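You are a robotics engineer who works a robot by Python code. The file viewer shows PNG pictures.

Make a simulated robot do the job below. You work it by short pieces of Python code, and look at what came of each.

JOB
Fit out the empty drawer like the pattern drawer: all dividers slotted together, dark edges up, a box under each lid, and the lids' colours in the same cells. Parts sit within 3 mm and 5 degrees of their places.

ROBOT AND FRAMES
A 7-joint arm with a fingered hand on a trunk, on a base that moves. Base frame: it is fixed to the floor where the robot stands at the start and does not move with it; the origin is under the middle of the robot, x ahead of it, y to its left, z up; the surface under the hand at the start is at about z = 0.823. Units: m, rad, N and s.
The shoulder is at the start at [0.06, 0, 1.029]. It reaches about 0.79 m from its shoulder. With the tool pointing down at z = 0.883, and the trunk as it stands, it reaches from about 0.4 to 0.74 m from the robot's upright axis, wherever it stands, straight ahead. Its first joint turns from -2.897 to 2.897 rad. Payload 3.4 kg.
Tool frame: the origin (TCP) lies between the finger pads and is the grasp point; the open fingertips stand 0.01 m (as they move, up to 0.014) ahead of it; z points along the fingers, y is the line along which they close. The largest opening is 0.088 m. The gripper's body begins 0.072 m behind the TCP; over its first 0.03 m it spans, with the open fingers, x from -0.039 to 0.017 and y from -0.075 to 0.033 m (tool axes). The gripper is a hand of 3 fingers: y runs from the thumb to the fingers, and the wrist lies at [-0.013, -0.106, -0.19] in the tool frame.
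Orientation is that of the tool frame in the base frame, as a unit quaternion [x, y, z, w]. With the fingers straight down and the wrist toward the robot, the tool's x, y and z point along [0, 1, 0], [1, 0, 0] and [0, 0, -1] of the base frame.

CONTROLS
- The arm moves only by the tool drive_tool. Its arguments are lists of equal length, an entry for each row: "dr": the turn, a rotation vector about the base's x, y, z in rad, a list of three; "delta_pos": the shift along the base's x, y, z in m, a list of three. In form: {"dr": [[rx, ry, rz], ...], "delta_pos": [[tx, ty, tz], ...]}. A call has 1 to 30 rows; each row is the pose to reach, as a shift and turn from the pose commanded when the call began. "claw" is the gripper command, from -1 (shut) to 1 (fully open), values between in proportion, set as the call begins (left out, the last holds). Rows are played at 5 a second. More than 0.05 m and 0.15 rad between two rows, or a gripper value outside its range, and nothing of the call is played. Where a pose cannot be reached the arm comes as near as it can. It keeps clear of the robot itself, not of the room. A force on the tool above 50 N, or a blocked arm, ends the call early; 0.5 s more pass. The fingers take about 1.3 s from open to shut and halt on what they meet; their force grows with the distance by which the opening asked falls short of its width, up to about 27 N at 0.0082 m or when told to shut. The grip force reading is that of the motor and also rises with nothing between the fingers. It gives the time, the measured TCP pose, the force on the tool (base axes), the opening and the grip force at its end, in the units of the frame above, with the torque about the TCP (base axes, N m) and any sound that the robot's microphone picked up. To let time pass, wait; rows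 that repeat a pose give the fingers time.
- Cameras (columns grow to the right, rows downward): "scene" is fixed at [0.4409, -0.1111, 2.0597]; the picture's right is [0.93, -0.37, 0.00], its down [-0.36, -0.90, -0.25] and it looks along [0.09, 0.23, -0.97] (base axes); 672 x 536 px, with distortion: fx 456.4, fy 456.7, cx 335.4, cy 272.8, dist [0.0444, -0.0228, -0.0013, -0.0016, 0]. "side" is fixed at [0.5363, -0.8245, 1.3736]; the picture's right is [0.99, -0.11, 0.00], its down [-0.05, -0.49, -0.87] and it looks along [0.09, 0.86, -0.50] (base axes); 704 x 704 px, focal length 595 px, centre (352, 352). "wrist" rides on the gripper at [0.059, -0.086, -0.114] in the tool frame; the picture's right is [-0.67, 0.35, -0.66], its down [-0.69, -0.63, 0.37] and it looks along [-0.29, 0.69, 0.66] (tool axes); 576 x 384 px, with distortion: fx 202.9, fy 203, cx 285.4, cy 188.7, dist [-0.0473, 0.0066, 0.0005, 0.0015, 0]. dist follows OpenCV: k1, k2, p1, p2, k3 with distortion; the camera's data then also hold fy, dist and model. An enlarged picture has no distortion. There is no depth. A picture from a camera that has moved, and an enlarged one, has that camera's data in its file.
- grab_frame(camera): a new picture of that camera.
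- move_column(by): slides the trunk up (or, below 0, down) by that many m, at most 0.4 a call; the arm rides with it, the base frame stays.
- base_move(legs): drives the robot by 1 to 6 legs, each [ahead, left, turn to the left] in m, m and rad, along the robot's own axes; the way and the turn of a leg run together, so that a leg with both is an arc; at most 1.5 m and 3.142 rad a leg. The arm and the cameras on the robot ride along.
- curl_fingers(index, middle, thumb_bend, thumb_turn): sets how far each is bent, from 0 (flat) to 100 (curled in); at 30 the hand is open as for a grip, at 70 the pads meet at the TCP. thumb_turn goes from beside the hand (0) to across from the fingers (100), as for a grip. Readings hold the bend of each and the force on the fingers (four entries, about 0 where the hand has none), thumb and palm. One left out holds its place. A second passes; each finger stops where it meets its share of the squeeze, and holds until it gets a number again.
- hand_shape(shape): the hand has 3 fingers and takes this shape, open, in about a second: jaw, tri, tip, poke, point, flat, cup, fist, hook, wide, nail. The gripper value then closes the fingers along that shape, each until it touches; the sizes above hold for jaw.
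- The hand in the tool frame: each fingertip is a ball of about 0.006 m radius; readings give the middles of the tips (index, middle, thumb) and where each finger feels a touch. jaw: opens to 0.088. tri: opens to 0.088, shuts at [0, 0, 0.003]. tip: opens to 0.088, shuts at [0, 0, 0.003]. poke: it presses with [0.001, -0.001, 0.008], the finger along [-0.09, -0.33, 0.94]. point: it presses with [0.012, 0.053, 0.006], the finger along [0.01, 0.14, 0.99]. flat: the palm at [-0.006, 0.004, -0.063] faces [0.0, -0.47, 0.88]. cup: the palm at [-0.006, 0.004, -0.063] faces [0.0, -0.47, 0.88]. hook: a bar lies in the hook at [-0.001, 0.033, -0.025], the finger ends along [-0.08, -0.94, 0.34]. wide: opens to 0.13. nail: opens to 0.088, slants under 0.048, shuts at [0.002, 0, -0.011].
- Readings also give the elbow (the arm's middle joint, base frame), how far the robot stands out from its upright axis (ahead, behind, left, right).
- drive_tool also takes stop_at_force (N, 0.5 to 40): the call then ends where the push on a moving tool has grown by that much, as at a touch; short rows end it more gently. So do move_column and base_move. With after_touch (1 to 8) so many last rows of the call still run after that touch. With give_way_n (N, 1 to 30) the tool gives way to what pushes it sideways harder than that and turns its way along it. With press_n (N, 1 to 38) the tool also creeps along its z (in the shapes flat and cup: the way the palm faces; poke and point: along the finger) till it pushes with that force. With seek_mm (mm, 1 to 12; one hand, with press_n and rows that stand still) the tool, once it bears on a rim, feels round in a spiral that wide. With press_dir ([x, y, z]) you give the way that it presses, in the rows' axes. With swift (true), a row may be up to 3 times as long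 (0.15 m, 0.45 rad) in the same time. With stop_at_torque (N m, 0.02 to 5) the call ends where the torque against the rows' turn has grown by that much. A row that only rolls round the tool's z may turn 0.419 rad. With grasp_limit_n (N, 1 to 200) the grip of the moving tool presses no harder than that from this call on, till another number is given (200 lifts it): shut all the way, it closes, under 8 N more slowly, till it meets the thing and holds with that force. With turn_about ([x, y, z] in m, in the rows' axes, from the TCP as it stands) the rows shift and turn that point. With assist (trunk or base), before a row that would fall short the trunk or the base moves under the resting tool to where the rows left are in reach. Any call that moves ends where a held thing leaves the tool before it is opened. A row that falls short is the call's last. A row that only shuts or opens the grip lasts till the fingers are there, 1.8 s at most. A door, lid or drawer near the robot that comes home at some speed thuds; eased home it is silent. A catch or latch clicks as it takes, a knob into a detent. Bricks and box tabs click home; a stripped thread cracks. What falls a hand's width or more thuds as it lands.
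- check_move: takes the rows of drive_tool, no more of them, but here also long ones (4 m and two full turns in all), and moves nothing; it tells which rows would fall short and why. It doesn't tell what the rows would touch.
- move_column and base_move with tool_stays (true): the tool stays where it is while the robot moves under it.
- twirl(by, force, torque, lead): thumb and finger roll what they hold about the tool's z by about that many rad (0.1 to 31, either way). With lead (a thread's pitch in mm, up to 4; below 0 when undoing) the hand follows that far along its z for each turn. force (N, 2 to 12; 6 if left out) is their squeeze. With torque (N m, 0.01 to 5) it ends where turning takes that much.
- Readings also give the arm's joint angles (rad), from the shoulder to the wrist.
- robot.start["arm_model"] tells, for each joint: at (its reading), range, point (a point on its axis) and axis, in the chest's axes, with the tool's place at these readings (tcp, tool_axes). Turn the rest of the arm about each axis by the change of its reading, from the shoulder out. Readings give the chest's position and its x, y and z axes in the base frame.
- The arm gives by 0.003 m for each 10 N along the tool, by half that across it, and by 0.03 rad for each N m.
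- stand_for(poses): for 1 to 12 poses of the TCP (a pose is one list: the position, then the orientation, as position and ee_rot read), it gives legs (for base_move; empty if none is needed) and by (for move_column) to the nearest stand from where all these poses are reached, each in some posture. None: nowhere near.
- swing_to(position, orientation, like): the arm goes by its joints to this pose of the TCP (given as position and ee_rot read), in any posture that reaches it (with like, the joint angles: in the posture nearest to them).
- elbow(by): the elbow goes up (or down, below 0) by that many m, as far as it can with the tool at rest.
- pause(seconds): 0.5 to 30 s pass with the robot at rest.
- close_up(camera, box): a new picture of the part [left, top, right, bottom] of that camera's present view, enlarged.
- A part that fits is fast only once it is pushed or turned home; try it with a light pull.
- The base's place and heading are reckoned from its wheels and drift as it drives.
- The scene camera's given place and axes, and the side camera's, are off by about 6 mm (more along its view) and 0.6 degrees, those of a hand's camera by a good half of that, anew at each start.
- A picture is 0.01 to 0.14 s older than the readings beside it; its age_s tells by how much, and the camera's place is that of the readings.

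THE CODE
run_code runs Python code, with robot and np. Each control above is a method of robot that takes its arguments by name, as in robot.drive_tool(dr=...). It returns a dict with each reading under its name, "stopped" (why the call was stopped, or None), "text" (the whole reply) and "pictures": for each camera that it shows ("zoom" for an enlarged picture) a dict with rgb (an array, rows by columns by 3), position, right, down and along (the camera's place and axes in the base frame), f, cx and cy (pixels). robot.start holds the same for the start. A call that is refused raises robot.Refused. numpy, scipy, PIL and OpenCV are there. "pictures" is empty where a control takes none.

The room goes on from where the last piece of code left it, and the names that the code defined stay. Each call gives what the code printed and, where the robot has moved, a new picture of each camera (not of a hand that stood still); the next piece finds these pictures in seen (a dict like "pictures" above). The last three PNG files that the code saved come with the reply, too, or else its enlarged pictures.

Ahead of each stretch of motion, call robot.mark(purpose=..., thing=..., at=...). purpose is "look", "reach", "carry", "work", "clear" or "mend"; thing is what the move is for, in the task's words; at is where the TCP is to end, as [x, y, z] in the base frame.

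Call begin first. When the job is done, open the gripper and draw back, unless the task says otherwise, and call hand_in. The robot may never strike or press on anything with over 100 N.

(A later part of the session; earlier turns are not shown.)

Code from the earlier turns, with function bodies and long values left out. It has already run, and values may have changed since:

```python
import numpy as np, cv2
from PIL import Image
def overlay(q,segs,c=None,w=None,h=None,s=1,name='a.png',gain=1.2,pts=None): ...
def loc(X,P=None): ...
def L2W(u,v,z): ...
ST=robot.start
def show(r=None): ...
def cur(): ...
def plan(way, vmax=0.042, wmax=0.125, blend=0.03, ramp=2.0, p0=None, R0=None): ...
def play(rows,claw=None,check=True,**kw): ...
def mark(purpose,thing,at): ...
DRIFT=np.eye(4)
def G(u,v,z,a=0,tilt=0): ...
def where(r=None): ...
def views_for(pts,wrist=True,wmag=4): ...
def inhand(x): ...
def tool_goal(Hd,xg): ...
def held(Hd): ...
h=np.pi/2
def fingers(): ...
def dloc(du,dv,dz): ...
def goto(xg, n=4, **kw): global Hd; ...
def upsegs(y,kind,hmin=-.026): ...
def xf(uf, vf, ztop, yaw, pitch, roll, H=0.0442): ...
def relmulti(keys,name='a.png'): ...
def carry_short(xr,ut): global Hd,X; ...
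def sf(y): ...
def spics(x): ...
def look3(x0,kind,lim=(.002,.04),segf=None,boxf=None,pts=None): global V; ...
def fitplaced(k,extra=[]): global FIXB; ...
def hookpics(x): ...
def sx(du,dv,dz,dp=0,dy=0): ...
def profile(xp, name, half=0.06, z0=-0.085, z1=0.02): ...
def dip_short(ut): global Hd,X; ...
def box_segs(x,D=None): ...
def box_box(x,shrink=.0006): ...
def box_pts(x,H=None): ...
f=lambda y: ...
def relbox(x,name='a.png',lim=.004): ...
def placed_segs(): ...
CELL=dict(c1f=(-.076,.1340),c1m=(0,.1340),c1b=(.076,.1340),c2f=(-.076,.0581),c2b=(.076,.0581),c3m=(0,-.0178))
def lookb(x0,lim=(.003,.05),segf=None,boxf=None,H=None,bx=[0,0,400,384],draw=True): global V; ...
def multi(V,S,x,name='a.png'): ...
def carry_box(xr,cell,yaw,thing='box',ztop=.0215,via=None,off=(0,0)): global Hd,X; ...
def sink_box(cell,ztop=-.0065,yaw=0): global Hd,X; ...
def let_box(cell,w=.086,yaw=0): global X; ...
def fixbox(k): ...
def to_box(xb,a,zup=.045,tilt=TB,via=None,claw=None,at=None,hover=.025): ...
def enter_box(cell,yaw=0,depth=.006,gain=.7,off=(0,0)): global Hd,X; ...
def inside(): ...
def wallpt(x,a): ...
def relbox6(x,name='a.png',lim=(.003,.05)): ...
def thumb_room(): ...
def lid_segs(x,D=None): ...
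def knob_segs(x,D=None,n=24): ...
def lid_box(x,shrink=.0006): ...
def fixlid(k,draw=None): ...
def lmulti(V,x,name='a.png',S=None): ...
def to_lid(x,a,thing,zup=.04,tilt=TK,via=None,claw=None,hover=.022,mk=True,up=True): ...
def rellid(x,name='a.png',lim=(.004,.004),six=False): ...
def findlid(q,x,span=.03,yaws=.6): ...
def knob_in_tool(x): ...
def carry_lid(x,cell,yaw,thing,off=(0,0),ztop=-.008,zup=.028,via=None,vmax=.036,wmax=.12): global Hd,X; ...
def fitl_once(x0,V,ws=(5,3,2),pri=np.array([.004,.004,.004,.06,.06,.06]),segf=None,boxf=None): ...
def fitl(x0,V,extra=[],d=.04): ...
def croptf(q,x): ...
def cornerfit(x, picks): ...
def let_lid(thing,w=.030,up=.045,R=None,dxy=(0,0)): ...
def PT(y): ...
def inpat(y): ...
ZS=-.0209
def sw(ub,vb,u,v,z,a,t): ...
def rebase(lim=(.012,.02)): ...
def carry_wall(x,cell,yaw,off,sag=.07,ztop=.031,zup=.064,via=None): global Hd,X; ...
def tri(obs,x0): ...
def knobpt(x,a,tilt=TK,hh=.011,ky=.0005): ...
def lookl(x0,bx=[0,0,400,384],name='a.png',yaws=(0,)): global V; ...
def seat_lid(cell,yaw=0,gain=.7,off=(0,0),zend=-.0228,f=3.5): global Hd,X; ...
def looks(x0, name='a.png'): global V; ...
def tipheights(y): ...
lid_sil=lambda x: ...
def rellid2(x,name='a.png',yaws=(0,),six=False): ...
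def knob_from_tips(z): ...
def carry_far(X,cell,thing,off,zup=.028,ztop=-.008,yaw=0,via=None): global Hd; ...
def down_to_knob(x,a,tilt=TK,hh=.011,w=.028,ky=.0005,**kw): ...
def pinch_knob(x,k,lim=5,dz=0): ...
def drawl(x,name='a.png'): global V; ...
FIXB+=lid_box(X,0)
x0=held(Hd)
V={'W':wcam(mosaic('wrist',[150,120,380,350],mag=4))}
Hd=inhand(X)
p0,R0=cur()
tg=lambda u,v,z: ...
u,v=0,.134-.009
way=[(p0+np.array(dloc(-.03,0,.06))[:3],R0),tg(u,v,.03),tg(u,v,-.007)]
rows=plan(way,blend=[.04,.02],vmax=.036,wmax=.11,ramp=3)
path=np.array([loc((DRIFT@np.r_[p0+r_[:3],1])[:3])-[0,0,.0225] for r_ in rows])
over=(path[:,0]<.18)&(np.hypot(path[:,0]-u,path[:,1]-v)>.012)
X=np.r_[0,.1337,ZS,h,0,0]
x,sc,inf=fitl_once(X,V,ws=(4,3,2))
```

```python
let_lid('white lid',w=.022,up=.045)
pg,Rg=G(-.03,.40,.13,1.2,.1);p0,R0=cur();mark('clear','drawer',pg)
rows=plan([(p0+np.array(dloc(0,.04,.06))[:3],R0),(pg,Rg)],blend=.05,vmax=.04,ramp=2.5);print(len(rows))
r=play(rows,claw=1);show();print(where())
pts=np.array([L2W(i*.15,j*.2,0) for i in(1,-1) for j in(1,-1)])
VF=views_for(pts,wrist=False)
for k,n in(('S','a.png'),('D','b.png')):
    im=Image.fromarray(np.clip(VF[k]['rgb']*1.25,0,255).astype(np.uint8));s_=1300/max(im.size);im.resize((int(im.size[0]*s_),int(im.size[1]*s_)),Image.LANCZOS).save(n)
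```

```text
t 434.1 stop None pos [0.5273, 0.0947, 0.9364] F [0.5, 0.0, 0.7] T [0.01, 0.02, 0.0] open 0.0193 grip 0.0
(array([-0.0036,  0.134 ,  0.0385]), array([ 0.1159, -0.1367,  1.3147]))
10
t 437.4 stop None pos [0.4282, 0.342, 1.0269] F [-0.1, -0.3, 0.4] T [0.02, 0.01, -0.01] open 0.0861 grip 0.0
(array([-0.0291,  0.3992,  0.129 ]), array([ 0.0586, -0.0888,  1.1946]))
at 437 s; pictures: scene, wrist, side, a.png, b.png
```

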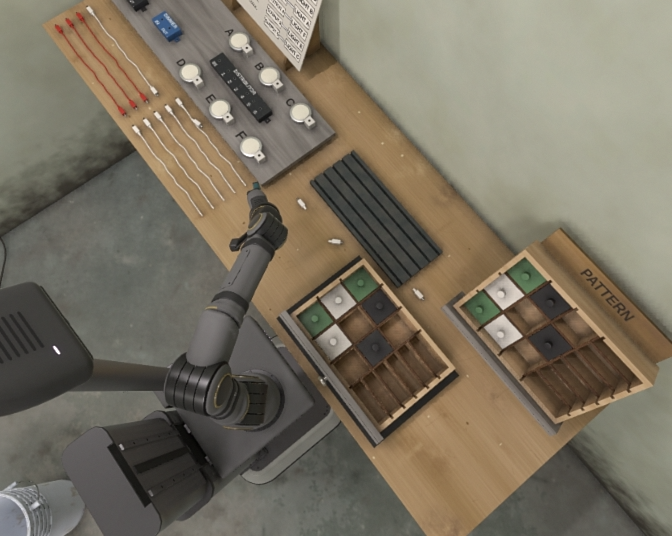

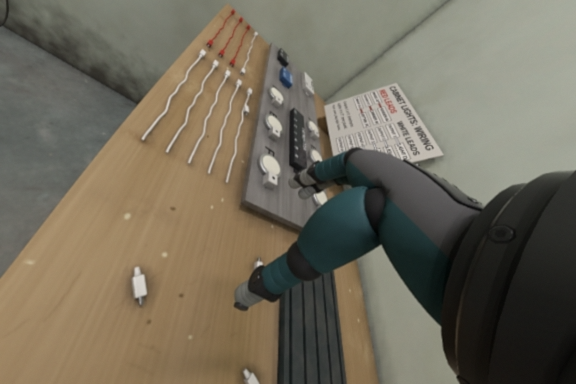

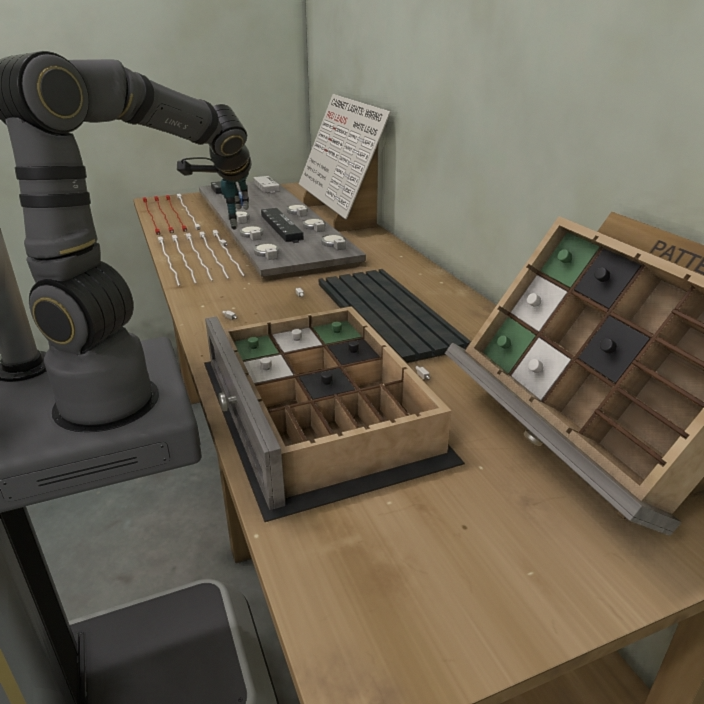

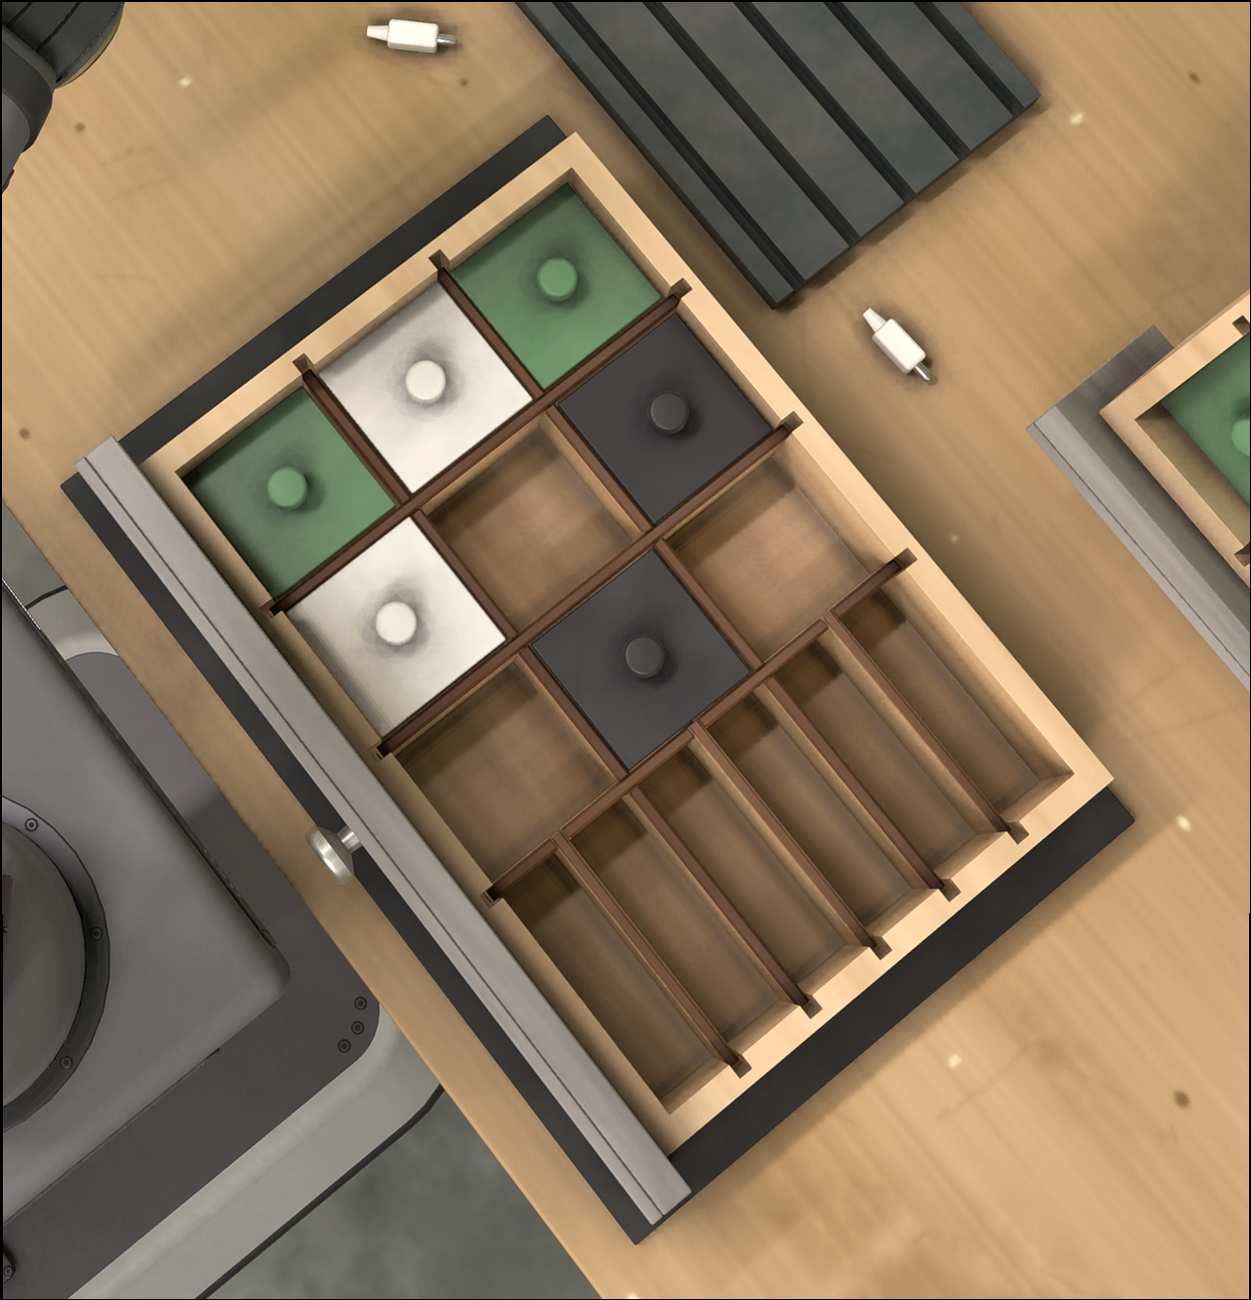

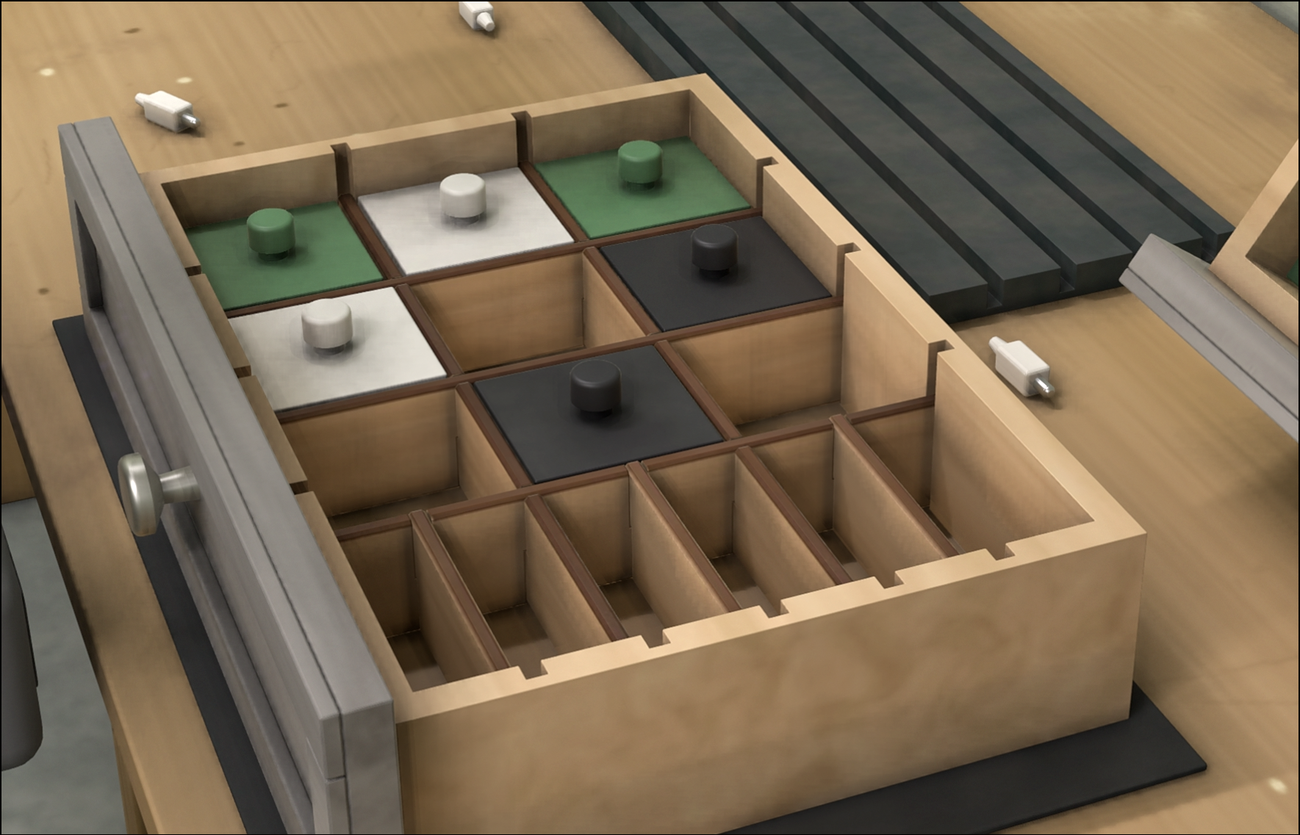

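```python
FB=list(FIXB)
for cell in CELL:
    x0=np.r_[CELL[cell],ZS,0,0,0]
    FIXB[:]=[b for b in FB if np.hypot(*(np.array(b[0][:2])-x0[:2]))>.036]
    x,sc,inf=fitl_once(x0,VF,ws=(3,2),pri=np.array([.002,.002,.002,.02,.02,.02]));print(cell,'off mm',np.round((x-x0)[:3]*1000,1),'deg',np.round(np.degrees(x[3:]),1),inf)
FIXB[:]=FB
S=[(s[0],s[1]) for cell in CELL for s in knob_segs(np.r_[CELL[cell],ZS,0,0,0])[:24]]+[(s[0],s[1]) for s in placed_segs() if s[2] is None or s[2](VF['D']['position'])]
overlay(VF['D'],S,s=1500/VF['D']['rgb'].shape[1],name='a.png',gain=1.3)
s0=robot.start['pictures']['scene']['rgb'];s1=robot.grab_frame(camera='scene')['pictures']['scene']['rgb']
Image.fromarray(np.concatenate([s0,s1],1)).save('b.png')
```

```text
c1f off mm [-0.5  0.9 -0.2] deg [ 0.2 -0.   0.1] {'S': (65, 0.7), 'D': (54, 0.08)}
c1m off mm [ 0.5 -0.2  0.1] deg [0.1 0.2 0.1] {'S': (68, 0.31), 'D': (57, 0.1)}
c1b off mm [-0.1  0.9 -0.2] deg [ 0.1 -0.  -0. ] {'S': (55, 0.33), 'D': (45, 0.09)}
c2f off mm [-0.2  0.8 -0. ] deg [-0.1  0.2 -0. ] {'S': (52, 0.04), 'D': (44, 0.04)}
c2b off mm [ 0.6  0.6 -1.2] deg [0.3 1.1 0.1] {'S': (60, 0.17), 'D': (49, 0.32)}
c3m off mm [ 0.4  0.8 -0.6] deg [-0.2  0.1  0.1] {'S': (55, 0.32), 'D': (66, 0.14)}
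at 437 s; pictures: a.png, b.png
```

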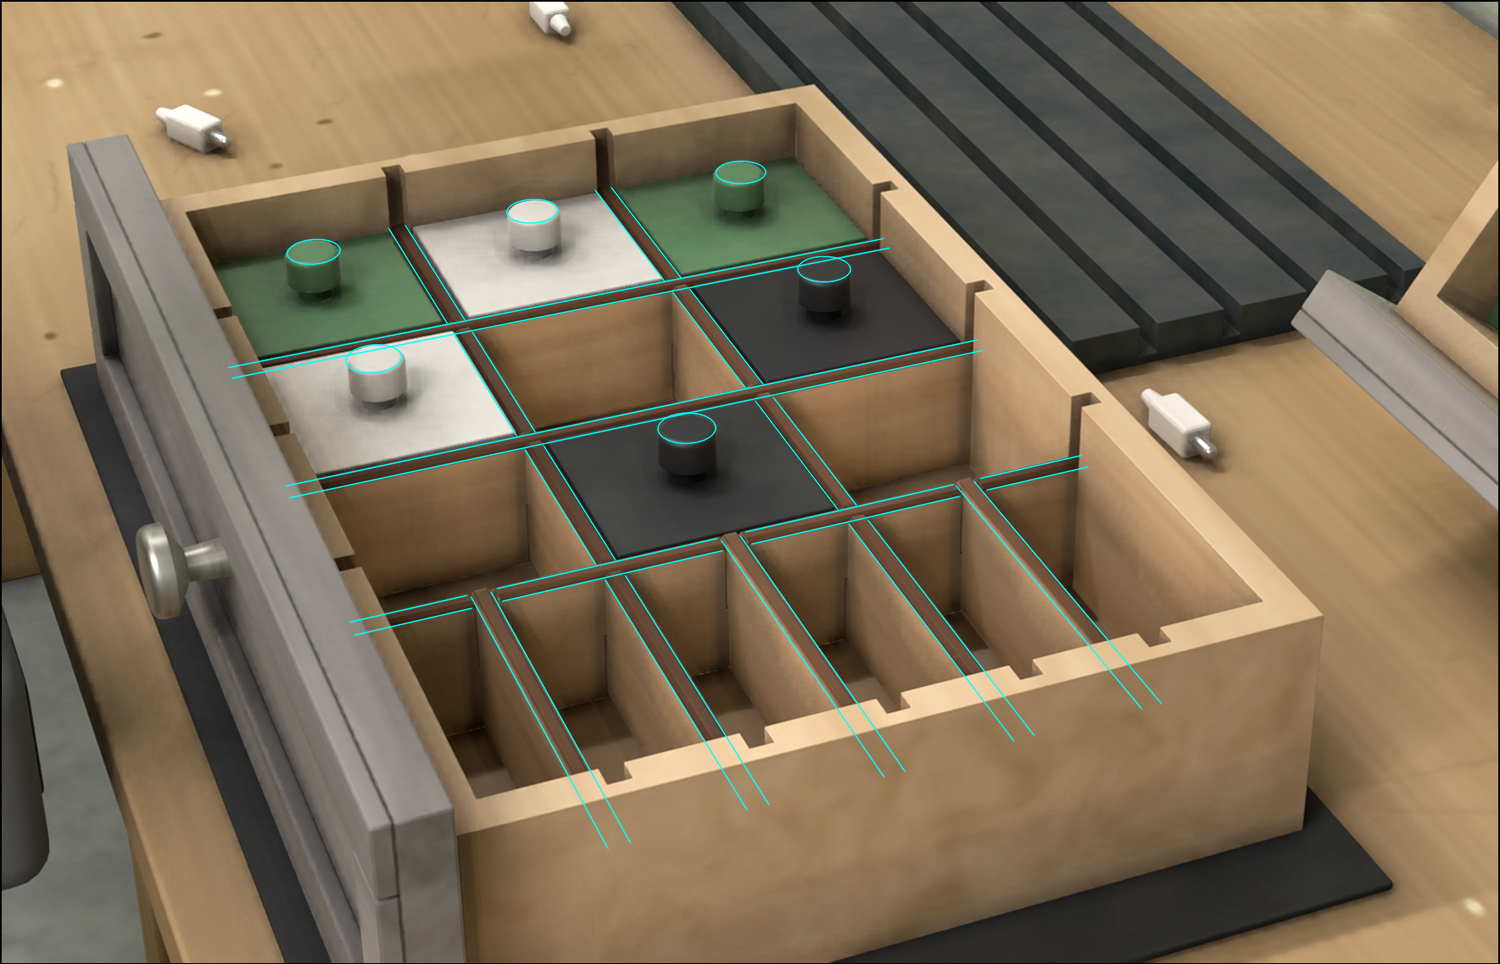

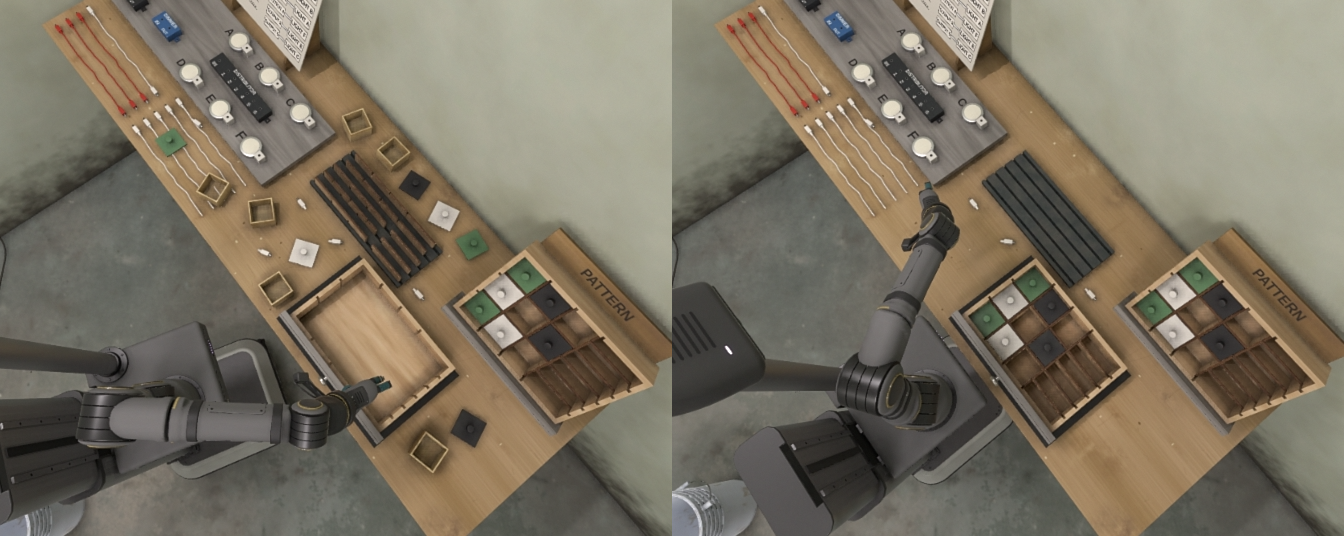

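```python
from PIL import Image
a = robot.grab_frame(camera="scene")
b = robot.grab_frame(camera="side")
Image.fromarray(np.asarray(a["pictures"]["scene"]["rgb"]).astype(np.uint8)).resize((1344,1072), Image.LANCZOS).save("final_scene.png")
Image.fromarray(np.asarray(b["pictures"]["side"]["rgb"]).astype(np.uint8)).resize((1056,1056), Image.LANCZOS).save("final_side.png")
print(a["text"][:600])
```

```text
taken
at 437 s; pictures: final_scene.png, final_side.png
```

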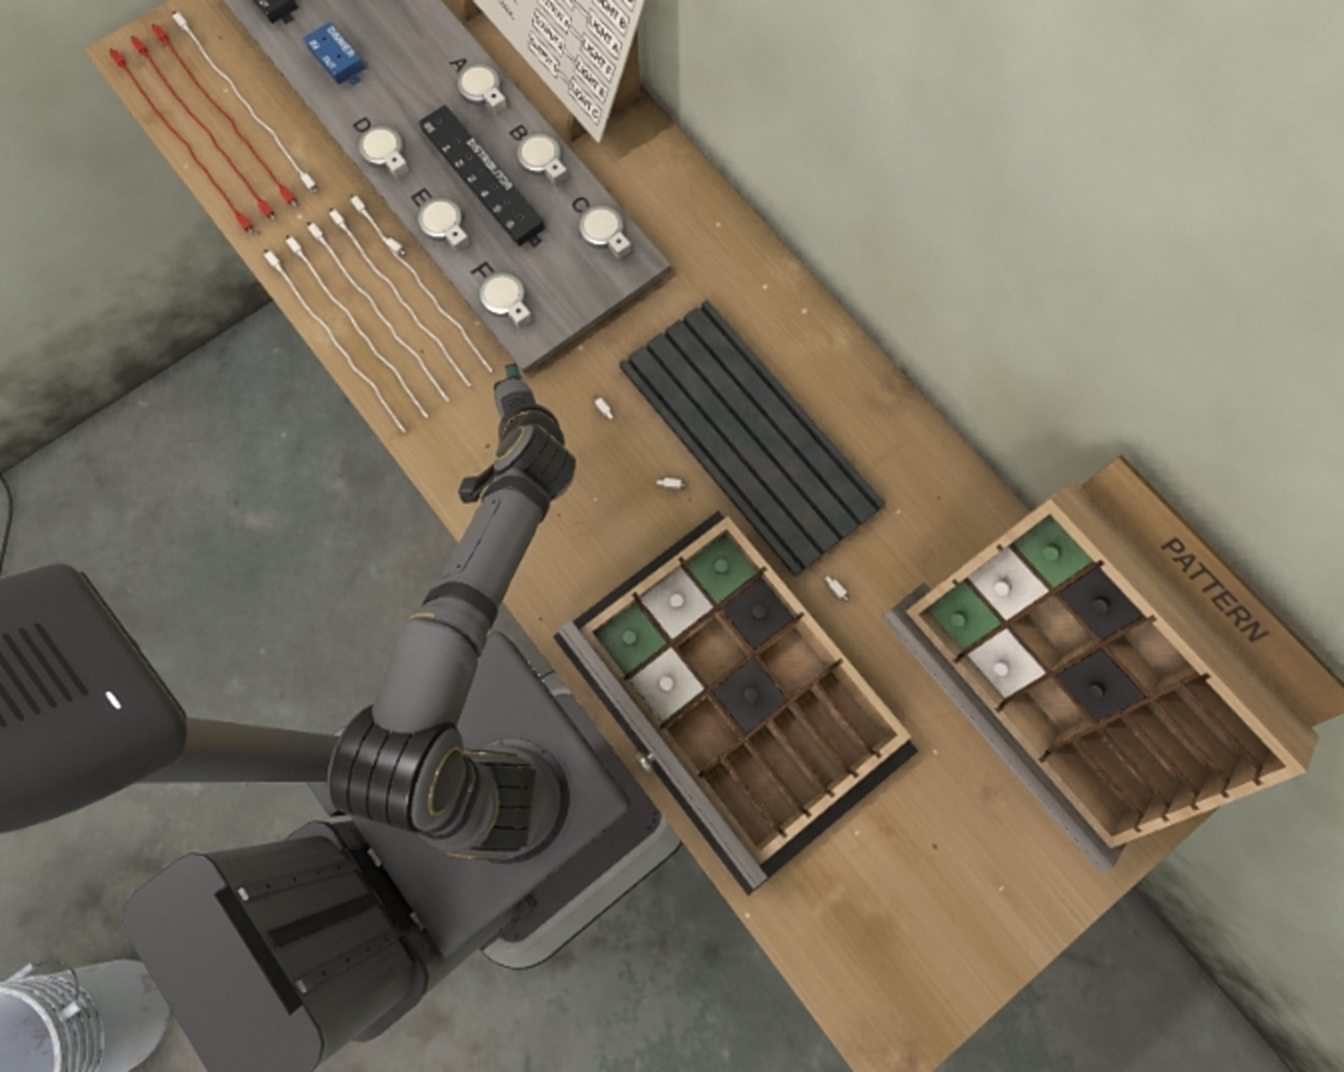

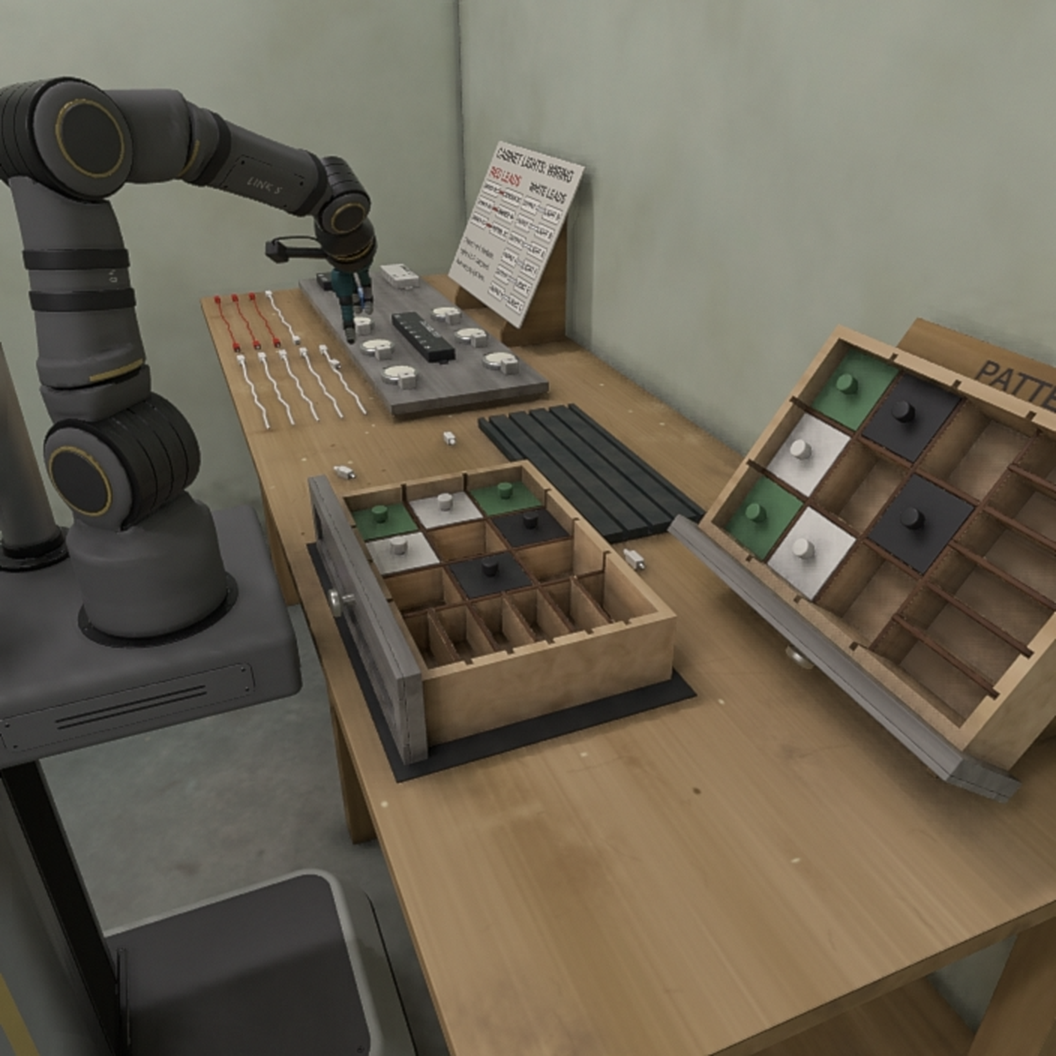

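Request:
hand_in()

```text
Handed in.
```

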